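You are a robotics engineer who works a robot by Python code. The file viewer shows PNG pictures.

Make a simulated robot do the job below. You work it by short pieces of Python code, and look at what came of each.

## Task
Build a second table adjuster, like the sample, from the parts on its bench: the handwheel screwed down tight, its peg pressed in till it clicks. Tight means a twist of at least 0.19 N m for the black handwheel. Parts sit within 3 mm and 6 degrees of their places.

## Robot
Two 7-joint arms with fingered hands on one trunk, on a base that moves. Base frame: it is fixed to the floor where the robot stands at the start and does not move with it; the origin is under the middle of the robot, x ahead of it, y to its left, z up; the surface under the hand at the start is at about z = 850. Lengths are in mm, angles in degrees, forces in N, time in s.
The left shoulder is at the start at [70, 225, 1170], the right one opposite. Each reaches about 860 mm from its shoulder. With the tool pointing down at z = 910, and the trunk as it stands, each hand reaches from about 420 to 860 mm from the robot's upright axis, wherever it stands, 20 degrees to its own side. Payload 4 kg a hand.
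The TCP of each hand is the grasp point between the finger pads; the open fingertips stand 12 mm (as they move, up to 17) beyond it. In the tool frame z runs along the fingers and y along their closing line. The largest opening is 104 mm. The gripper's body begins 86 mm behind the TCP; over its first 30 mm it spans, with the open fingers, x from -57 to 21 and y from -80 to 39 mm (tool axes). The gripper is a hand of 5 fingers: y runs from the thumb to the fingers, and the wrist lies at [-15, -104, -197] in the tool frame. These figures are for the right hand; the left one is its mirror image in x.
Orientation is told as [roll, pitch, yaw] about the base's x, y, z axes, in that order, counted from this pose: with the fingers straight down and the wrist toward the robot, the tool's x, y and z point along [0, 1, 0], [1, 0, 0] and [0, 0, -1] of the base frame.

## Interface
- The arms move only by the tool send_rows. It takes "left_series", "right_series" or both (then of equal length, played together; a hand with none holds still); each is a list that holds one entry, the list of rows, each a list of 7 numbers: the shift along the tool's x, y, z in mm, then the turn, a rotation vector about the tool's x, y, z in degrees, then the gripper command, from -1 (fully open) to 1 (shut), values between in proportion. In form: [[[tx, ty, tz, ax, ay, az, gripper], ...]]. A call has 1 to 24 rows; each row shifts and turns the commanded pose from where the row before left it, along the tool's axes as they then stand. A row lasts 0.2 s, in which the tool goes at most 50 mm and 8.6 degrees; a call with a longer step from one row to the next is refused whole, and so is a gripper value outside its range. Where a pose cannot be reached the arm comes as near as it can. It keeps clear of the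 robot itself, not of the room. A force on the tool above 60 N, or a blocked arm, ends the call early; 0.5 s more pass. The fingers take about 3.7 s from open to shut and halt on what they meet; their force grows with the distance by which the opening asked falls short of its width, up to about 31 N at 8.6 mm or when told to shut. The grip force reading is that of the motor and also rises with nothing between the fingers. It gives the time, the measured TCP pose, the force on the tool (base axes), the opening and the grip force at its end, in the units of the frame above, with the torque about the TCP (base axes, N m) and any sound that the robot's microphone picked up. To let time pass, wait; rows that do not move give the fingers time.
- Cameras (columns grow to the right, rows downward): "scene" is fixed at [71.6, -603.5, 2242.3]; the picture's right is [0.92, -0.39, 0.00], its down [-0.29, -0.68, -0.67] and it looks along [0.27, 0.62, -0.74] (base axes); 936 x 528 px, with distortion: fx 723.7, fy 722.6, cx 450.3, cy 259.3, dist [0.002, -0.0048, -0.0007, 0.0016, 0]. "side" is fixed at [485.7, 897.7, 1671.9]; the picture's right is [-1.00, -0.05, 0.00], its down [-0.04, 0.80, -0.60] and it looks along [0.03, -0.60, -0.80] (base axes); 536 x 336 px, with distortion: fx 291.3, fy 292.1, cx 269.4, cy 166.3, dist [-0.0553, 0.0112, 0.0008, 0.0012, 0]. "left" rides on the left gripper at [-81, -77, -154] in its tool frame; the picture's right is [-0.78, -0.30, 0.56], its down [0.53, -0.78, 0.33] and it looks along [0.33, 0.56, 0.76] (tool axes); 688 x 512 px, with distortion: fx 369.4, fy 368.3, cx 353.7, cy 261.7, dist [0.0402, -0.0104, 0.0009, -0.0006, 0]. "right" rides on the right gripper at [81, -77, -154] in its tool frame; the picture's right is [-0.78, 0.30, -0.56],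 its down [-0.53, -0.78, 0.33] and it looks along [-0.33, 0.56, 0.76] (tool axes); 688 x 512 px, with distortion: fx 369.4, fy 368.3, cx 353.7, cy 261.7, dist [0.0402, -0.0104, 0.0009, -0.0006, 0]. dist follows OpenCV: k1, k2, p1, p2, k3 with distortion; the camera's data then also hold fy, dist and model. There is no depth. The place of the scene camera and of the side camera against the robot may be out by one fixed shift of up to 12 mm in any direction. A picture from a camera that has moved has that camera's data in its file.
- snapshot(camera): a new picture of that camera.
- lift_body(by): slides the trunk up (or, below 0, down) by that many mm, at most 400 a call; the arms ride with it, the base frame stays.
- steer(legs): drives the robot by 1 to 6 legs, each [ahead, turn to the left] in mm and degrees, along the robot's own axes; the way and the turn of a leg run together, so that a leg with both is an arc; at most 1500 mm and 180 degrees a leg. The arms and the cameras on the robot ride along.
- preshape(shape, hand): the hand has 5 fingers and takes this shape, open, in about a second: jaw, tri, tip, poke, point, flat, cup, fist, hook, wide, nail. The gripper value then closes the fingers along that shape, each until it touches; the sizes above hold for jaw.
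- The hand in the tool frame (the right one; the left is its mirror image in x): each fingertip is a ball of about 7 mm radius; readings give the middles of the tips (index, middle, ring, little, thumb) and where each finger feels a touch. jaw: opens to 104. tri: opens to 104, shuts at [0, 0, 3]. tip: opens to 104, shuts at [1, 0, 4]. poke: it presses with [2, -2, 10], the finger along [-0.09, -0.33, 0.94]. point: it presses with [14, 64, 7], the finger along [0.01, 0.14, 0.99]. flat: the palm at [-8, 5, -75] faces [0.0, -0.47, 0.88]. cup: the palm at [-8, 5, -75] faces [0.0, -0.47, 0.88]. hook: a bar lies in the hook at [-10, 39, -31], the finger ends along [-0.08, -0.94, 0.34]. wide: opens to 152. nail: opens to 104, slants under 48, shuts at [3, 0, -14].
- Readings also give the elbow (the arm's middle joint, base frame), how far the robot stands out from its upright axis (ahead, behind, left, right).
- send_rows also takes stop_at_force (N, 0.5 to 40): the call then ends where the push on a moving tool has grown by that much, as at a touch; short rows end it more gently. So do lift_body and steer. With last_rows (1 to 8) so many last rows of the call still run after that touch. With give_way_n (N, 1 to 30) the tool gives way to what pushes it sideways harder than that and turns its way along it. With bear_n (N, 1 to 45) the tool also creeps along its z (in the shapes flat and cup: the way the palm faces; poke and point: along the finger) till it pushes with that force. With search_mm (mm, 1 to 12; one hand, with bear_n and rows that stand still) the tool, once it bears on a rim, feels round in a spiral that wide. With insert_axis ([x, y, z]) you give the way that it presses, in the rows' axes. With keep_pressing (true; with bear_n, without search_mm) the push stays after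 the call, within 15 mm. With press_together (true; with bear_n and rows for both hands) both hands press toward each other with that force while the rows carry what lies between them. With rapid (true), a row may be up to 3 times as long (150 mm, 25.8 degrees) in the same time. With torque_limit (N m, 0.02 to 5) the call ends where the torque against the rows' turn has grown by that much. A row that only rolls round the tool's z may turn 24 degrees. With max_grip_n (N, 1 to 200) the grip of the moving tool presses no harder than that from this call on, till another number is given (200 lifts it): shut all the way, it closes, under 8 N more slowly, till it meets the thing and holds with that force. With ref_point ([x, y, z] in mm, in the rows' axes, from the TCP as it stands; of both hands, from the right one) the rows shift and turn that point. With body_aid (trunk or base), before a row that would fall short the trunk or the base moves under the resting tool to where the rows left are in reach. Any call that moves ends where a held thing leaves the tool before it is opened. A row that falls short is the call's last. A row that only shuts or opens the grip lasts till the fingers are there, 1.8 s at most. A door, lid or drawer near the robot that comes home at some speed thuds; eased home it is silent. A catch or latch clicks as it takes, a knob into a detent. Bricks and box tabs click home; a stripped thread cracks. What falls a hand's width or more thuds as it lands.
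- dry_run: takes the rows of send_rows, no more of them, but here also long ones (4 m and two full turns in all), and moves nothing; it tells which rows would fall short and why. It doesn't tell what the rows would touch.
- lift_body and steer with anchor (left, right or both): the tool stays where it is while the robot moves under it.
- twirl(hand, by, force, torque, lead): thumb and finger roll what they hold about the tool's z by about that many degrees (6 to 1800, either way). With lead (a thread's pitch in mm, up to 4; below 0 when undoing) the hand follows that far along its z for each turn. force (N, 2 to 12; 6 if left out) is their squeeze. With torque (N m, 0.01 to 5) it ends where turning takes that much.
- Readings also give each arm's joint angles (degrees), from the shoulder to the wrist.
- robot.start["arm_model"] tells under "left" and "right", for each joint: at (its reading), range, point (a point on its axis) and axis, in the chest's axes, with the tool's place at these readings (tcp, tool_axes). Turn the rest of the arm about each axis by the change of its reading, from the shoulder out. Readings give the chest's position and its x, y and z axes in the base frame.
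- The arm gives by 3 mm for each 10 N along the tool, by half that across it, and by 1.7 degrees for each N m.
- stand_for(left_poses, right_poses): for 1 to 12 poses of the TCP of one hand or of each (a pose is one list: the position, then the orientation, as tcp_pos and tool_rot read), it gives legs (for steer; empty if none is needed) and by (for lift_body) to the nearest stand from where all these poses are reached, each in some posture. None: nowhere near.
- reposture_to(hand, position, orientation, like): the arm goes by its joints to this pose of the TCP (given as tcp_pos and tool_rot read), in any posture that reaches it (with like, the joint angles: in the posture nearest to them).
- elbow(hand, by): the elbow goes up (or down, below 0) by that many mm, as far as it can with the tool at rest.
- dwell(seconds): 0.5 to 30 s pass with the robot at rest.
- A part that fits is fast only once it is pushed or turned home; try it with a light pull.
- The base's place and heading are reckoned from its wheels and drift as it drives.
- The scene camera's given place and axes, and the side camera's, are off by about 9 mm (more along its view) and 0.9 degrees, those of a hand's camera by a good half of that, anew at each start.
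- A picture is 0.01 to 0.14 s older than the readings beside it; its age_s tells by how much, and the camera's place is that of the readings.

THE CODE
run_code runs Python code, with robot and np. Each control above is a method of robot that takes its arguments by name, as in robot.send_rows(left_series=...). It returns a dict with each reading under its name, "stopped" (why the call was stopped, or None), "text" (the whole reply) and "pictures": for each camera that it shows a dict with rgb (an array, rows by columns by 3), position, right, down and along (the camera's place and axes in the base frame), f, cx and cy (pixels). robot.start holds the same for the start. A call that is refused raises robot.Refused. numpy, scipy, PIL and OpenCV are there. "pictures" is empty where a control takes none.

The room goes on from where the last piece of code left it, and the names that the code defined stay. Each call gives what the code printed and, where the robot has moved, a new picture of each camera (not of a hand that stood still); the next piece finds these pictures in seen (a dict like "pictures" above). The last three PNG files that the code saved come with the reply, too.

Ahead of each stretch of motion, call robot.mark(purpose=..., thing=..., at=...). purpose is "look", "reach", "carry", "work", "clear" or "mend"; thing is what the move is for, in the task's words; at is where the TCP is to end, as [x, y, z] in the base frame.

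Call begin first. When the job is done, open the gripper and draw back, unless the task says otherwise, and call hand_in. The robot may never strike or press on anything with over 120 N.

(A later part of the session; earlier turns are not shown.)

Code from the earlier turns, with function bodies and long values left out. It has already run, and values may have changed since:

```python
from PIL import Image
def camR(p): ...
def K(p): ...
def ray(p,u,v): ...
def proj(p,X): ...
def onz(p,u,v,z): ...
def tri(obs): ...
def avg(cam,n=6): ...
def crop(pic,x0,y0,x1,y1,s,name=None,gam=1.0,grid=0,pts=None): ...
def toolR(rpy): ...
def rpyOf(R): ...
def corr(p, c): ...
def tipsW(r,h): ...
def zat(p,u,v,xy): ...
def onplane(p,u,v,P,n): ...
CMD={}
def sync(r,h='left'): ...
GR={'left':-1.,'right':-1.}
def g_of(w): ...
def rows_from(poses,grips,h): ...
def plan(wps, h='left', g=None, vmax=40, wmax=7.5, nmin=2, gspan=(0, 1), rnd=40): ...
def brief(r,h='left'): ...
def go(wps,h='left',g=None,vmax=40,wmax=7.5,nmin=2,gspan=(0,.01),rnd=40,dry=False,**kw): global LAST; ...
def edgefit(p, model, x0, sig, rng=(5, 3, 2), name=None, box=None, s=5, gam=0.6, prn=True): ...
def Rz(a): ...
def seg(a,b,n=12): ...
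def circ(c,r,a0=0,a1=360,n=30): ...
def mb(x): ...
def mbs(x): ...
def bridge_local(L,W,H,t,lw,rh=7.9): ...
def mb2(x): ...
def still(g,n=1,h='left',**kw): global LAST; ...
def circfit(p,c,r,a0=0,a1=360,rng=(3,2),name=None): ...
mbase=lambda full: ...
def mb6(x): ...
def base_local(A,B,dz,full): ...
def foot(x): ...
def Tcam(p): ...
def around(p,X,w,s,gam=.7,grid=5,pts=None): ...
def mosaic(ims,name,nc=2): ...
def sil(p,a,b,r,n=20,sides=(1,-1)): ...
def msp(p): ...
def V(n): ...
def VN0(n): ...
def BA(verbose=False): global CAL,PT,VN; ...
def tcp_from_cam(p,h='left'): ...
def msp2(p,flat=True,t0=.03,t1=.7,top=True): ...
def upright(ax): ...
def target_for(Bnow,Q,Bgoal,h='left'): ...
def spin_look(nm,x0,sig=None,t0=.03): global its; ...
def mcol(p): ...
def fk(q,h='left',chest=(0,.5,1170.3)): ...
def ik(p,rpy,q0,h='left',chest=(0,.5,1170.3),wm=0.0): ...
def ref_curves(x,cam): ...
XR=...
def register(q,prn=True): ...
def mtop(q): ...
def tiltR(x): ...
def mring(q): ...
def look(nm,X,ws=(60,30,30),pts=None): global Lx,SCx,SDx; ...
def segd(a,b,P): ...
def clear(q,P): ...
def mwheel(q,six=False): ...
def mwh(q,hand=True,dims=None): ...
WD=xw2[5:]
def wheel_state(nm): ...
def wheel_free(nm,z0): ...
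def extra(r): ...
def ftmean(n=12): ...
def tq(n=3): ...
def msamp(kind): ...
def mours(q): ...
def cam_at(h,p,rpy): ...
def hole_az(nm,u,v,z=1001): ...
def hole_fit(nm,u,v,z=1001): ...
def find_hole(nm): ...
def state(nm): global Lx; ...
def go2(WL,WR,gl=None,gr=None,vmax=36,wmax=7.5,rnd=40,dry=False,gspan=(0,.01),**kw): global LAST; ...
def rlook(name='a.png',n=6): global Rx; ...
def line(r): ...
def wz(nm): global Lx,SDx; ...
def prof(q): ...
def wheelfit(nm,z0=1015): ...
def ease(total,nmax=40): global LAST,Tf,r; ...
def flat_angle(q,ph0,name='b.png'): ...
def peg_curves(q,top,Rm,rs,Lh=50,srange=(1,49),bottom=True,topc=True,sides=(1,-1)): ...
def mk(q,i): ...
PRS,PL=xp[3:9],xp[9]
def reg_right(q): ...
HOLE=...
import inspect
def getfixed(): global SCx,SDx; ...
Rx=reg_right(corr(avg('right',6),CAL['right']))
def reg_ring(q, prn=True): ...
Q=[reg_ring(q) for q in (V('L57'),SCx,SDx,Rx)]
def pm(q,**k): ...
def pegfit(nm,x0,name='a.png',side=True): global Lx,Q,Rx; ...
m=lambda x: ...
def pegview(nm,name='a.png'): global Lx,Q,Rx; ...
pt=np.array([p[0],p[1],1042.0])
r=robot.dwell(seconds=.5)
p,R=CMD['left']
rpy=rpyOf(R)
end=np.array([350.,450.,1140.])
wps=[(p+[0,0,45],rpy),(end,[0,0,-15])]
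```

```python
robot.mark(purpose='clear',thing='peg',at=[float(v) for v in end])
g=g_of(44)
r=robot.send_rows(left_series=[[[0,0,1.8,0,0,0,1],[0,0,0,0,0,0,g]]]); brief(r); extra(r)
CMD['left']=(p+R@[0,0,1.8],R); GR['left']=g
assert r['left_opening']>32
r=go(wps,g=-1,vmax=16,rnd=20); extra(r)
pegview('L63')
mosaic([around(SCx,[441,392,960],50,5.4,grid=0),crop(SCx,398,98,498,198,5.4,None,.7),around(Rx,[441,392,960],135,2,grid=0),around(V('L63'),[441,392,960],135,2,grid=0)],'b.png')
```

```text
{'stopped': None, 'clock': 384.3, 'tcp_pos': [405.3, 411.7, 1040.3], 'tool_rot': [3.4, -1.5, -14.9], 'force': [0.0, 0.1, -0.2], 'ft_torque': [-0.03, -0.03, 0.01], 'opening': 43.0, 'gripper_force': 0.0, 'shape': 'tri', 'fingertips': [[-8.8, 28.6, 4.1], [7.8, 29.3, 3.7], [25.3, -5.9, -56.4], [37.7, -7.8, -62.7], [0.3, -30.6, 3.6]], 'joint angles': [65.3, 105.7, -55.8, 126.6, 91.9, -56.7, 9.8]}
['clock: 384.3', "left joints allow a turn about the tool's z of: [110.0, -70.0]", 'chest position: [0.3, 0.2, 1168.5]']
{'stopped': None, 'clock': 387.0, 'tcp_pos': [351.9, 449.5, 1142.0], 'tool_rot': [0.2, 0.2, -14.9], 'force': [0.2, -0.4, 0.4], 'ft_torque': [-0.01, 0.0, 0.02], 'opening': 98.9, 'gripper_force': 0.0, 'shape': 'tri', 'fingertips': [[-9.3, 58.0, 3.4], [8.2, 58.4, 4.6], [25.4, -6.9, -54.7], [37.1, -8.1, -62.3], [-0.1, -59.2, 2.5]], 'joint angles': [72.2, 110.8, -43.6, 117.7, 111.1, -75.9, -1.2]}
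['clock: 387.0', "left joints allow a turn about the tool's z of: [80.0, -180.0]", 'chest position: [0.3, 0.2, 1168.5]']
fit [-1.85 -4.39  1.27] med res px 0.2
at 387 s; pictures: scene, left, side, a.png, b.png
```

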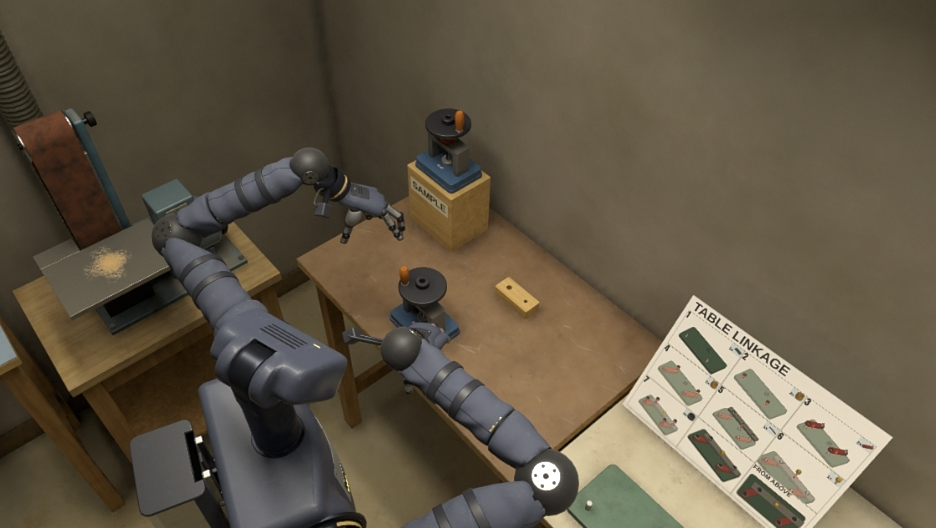

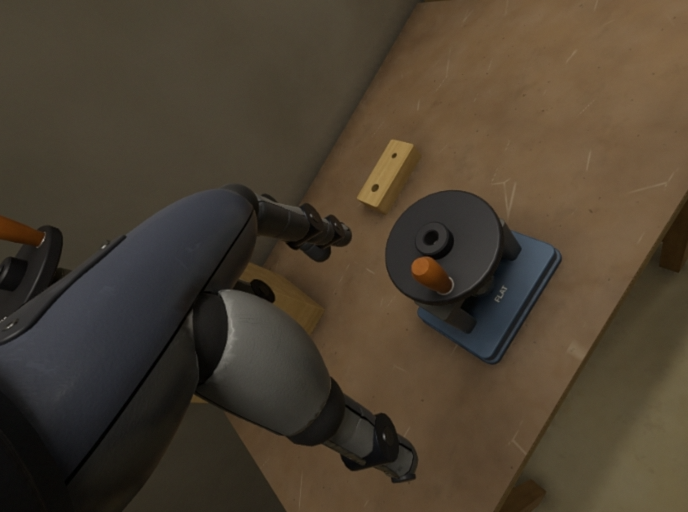

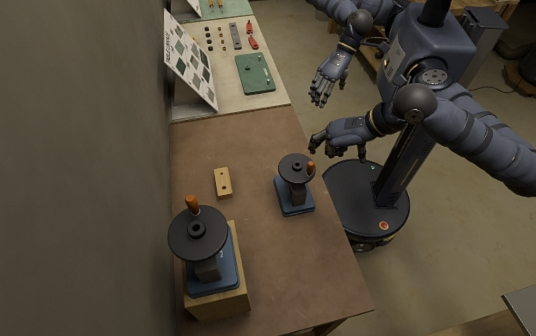

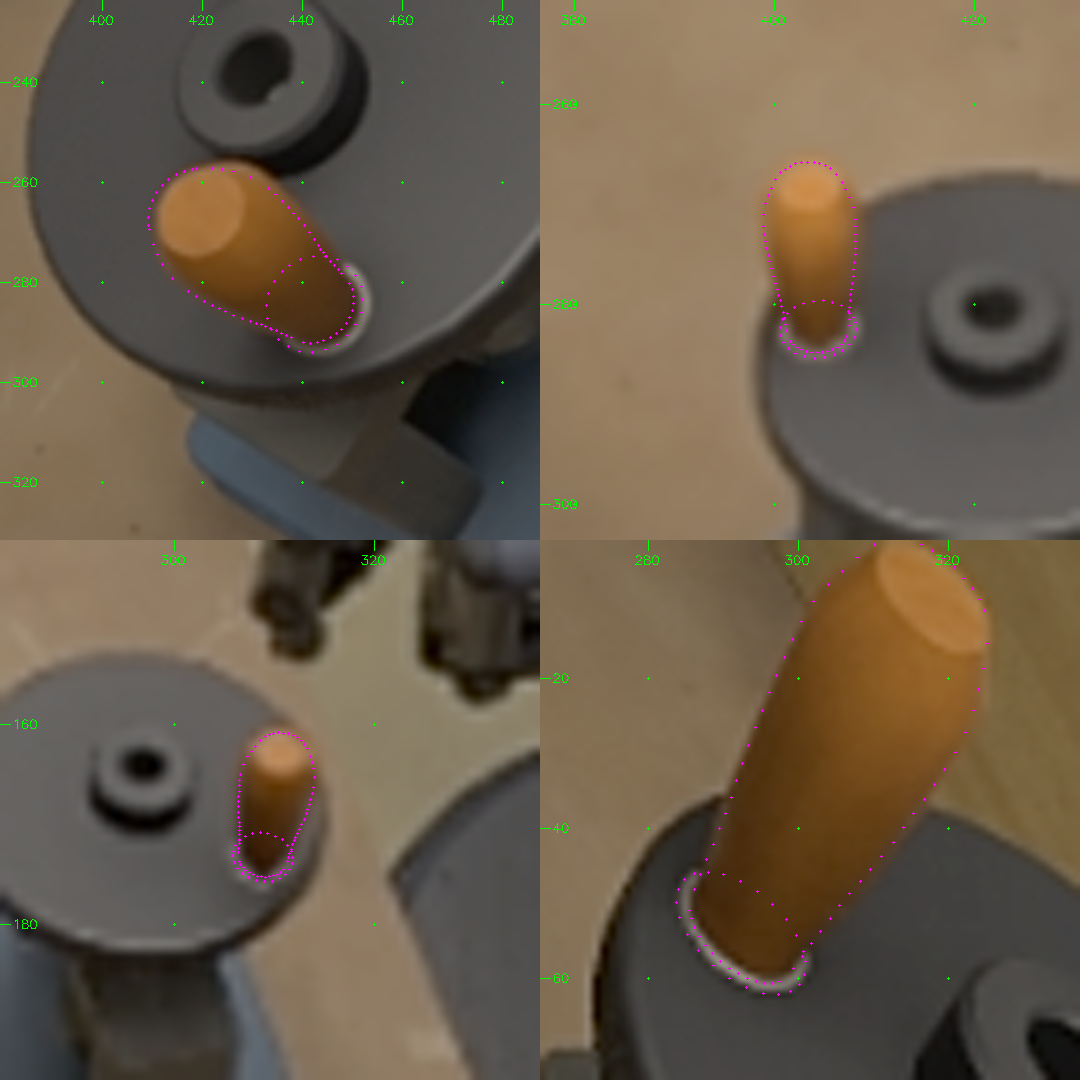

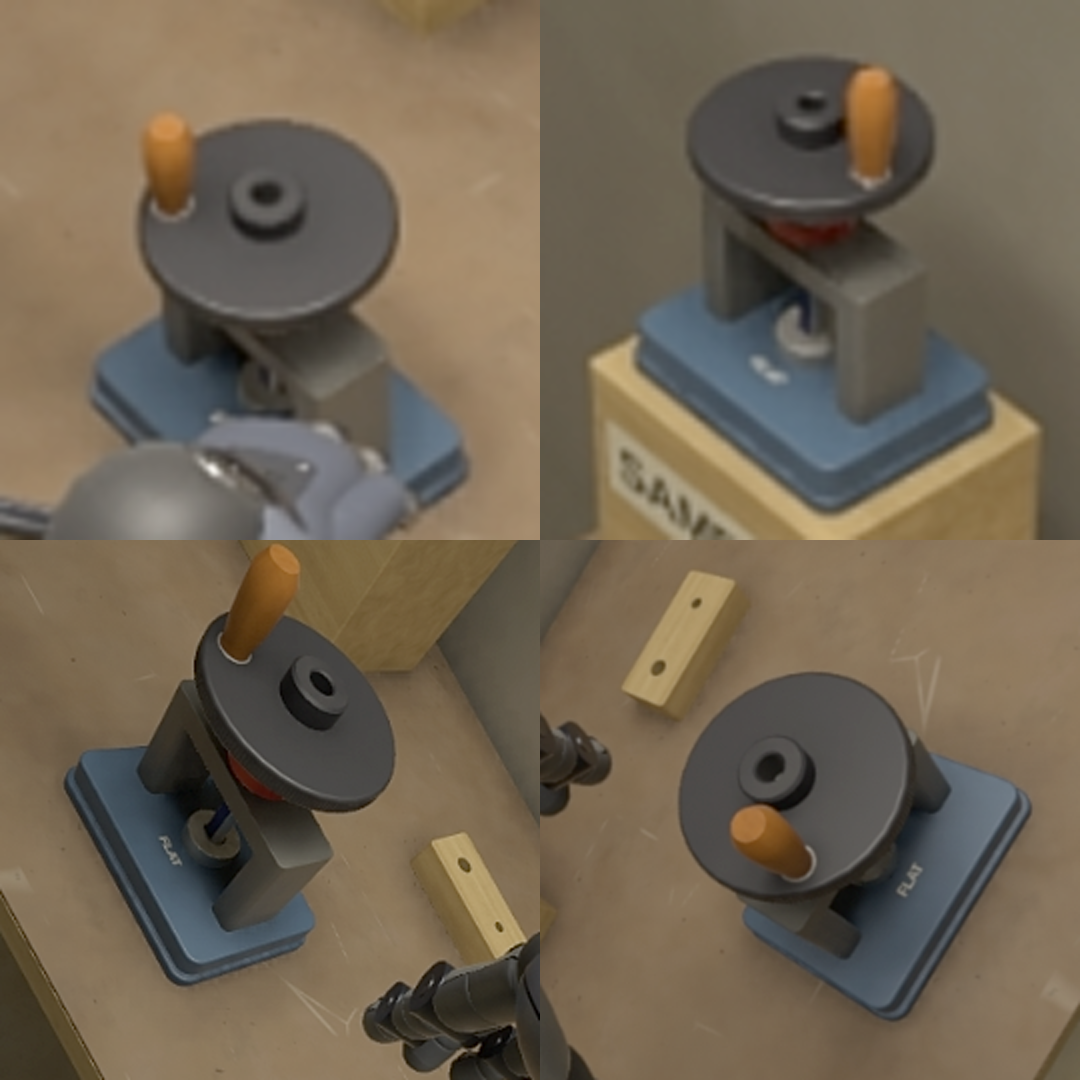

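```python
pw=V('L63'); x=edgefit(pw,mwh(pw,True,WD),[441,392.5,1014.7,0,0],[2,2,1.5,2,2],rng=(4,2,1.5))
x=edgefit(Rx,mwh(Rx,True,WD),[441,392.5,1014.7,0,0],[2,2,1.5,2,2],rng=(3,2,1.5))
items=[pm(q,srange=(1,42),bottom=False) for q in Q[1:]]
xf=edgefit(items,None,[HOLE[0],HOLE[1],HOLE[2]+PL,0,0],[3,3,3,4,4],rng=(2,1.5))
bt=xf[:3]+tiltR(xf)@[0,0,-PL]; print('peg bottom',bt,'az',np.degrees(np.arctan2(bt[1]-392.5,bt[0]-441)))
exec(inspect.getsource(prof).replace('318.3,117.7','282.5,146.5').replace('np.arange(903,920,1.)','np.arange(893,905,1.)'))
ts,P,az,c=prof(Rx); s=np.array([-np.sin(np.radians(az)),np.cos(np.radians(az)),0]); print('socket',c,az)
def m(x):
    Pz=lambda z:np.r_[c,z]+x[0]*s; e=lambda a:6.19*np.array([np.cos(np.radians(a)),np.sin(np.radians(a)),0])
    return [seg(Pz(890),Pz(903))+e(x[1]+35.4),seg(Pz(891),Pz(901))+e(x[1]-35.4)]
edgefit(Rx,m,[0,196],[.3,20],rng=(2,1.5,1),name='a.png',gam=.5)
# sample peg vs ours, and the room against the start
Image.fromarray(np.vstack([robot.start['pictures']['scene']['rgb'],SCx['rgb']])).save('b.png')
```

```text
fit [ 438.62  390.12 1015.58    0.68   -0.72] med res px 0.14
fit [ 440.02  392.26 1013.53    3.09   -0.93] med res px 0.26
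fit [ 405.14  412.46 1049.51   -1.13    1.07] med res px 0.11
peg bottom [ 404.23  411.49 1000.7 ] az 152.6786052468406
socket [441.02 392.43] 228.2657832344649
fit [ -0.6  196.36] med res px 0.01
at 387 s; pictures: a.png, b.png
```

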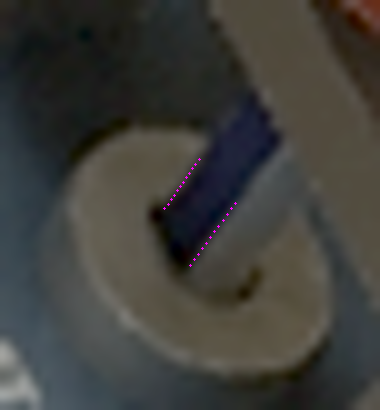

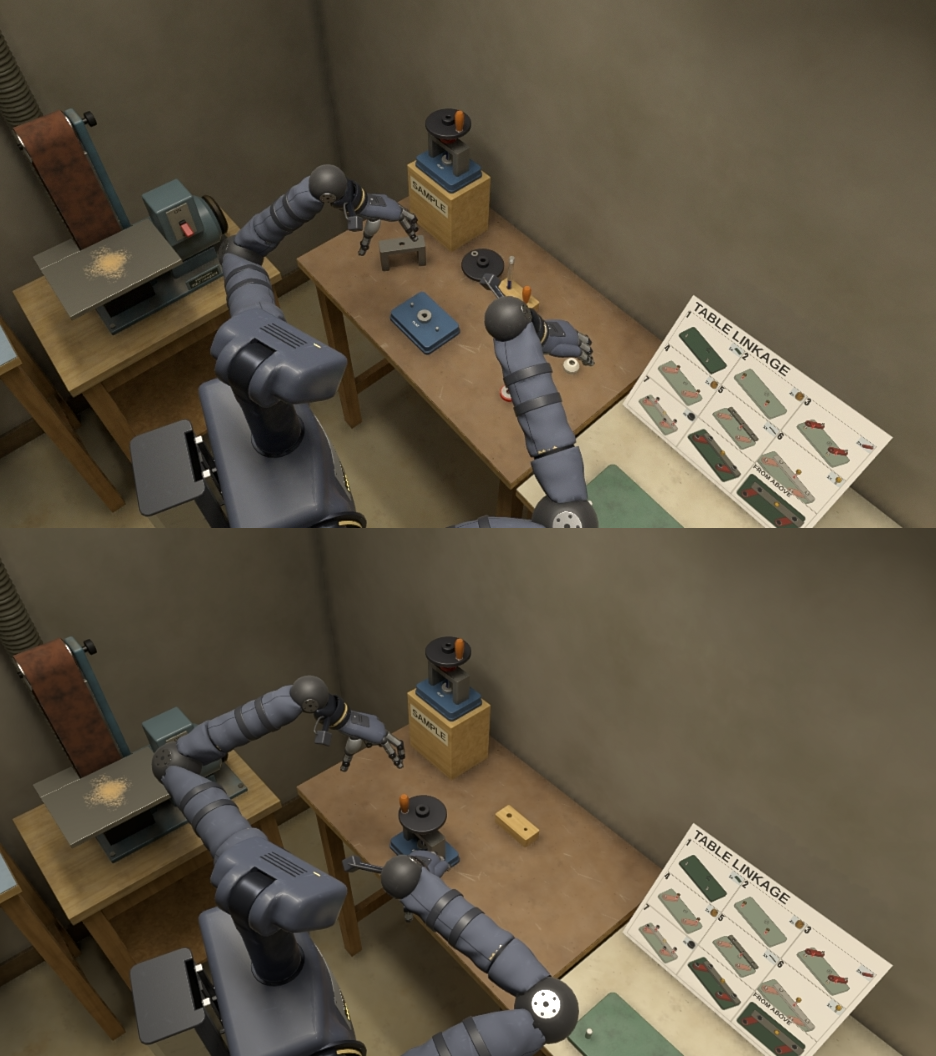

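Request:
hand_in()

```text
Handed in.
```

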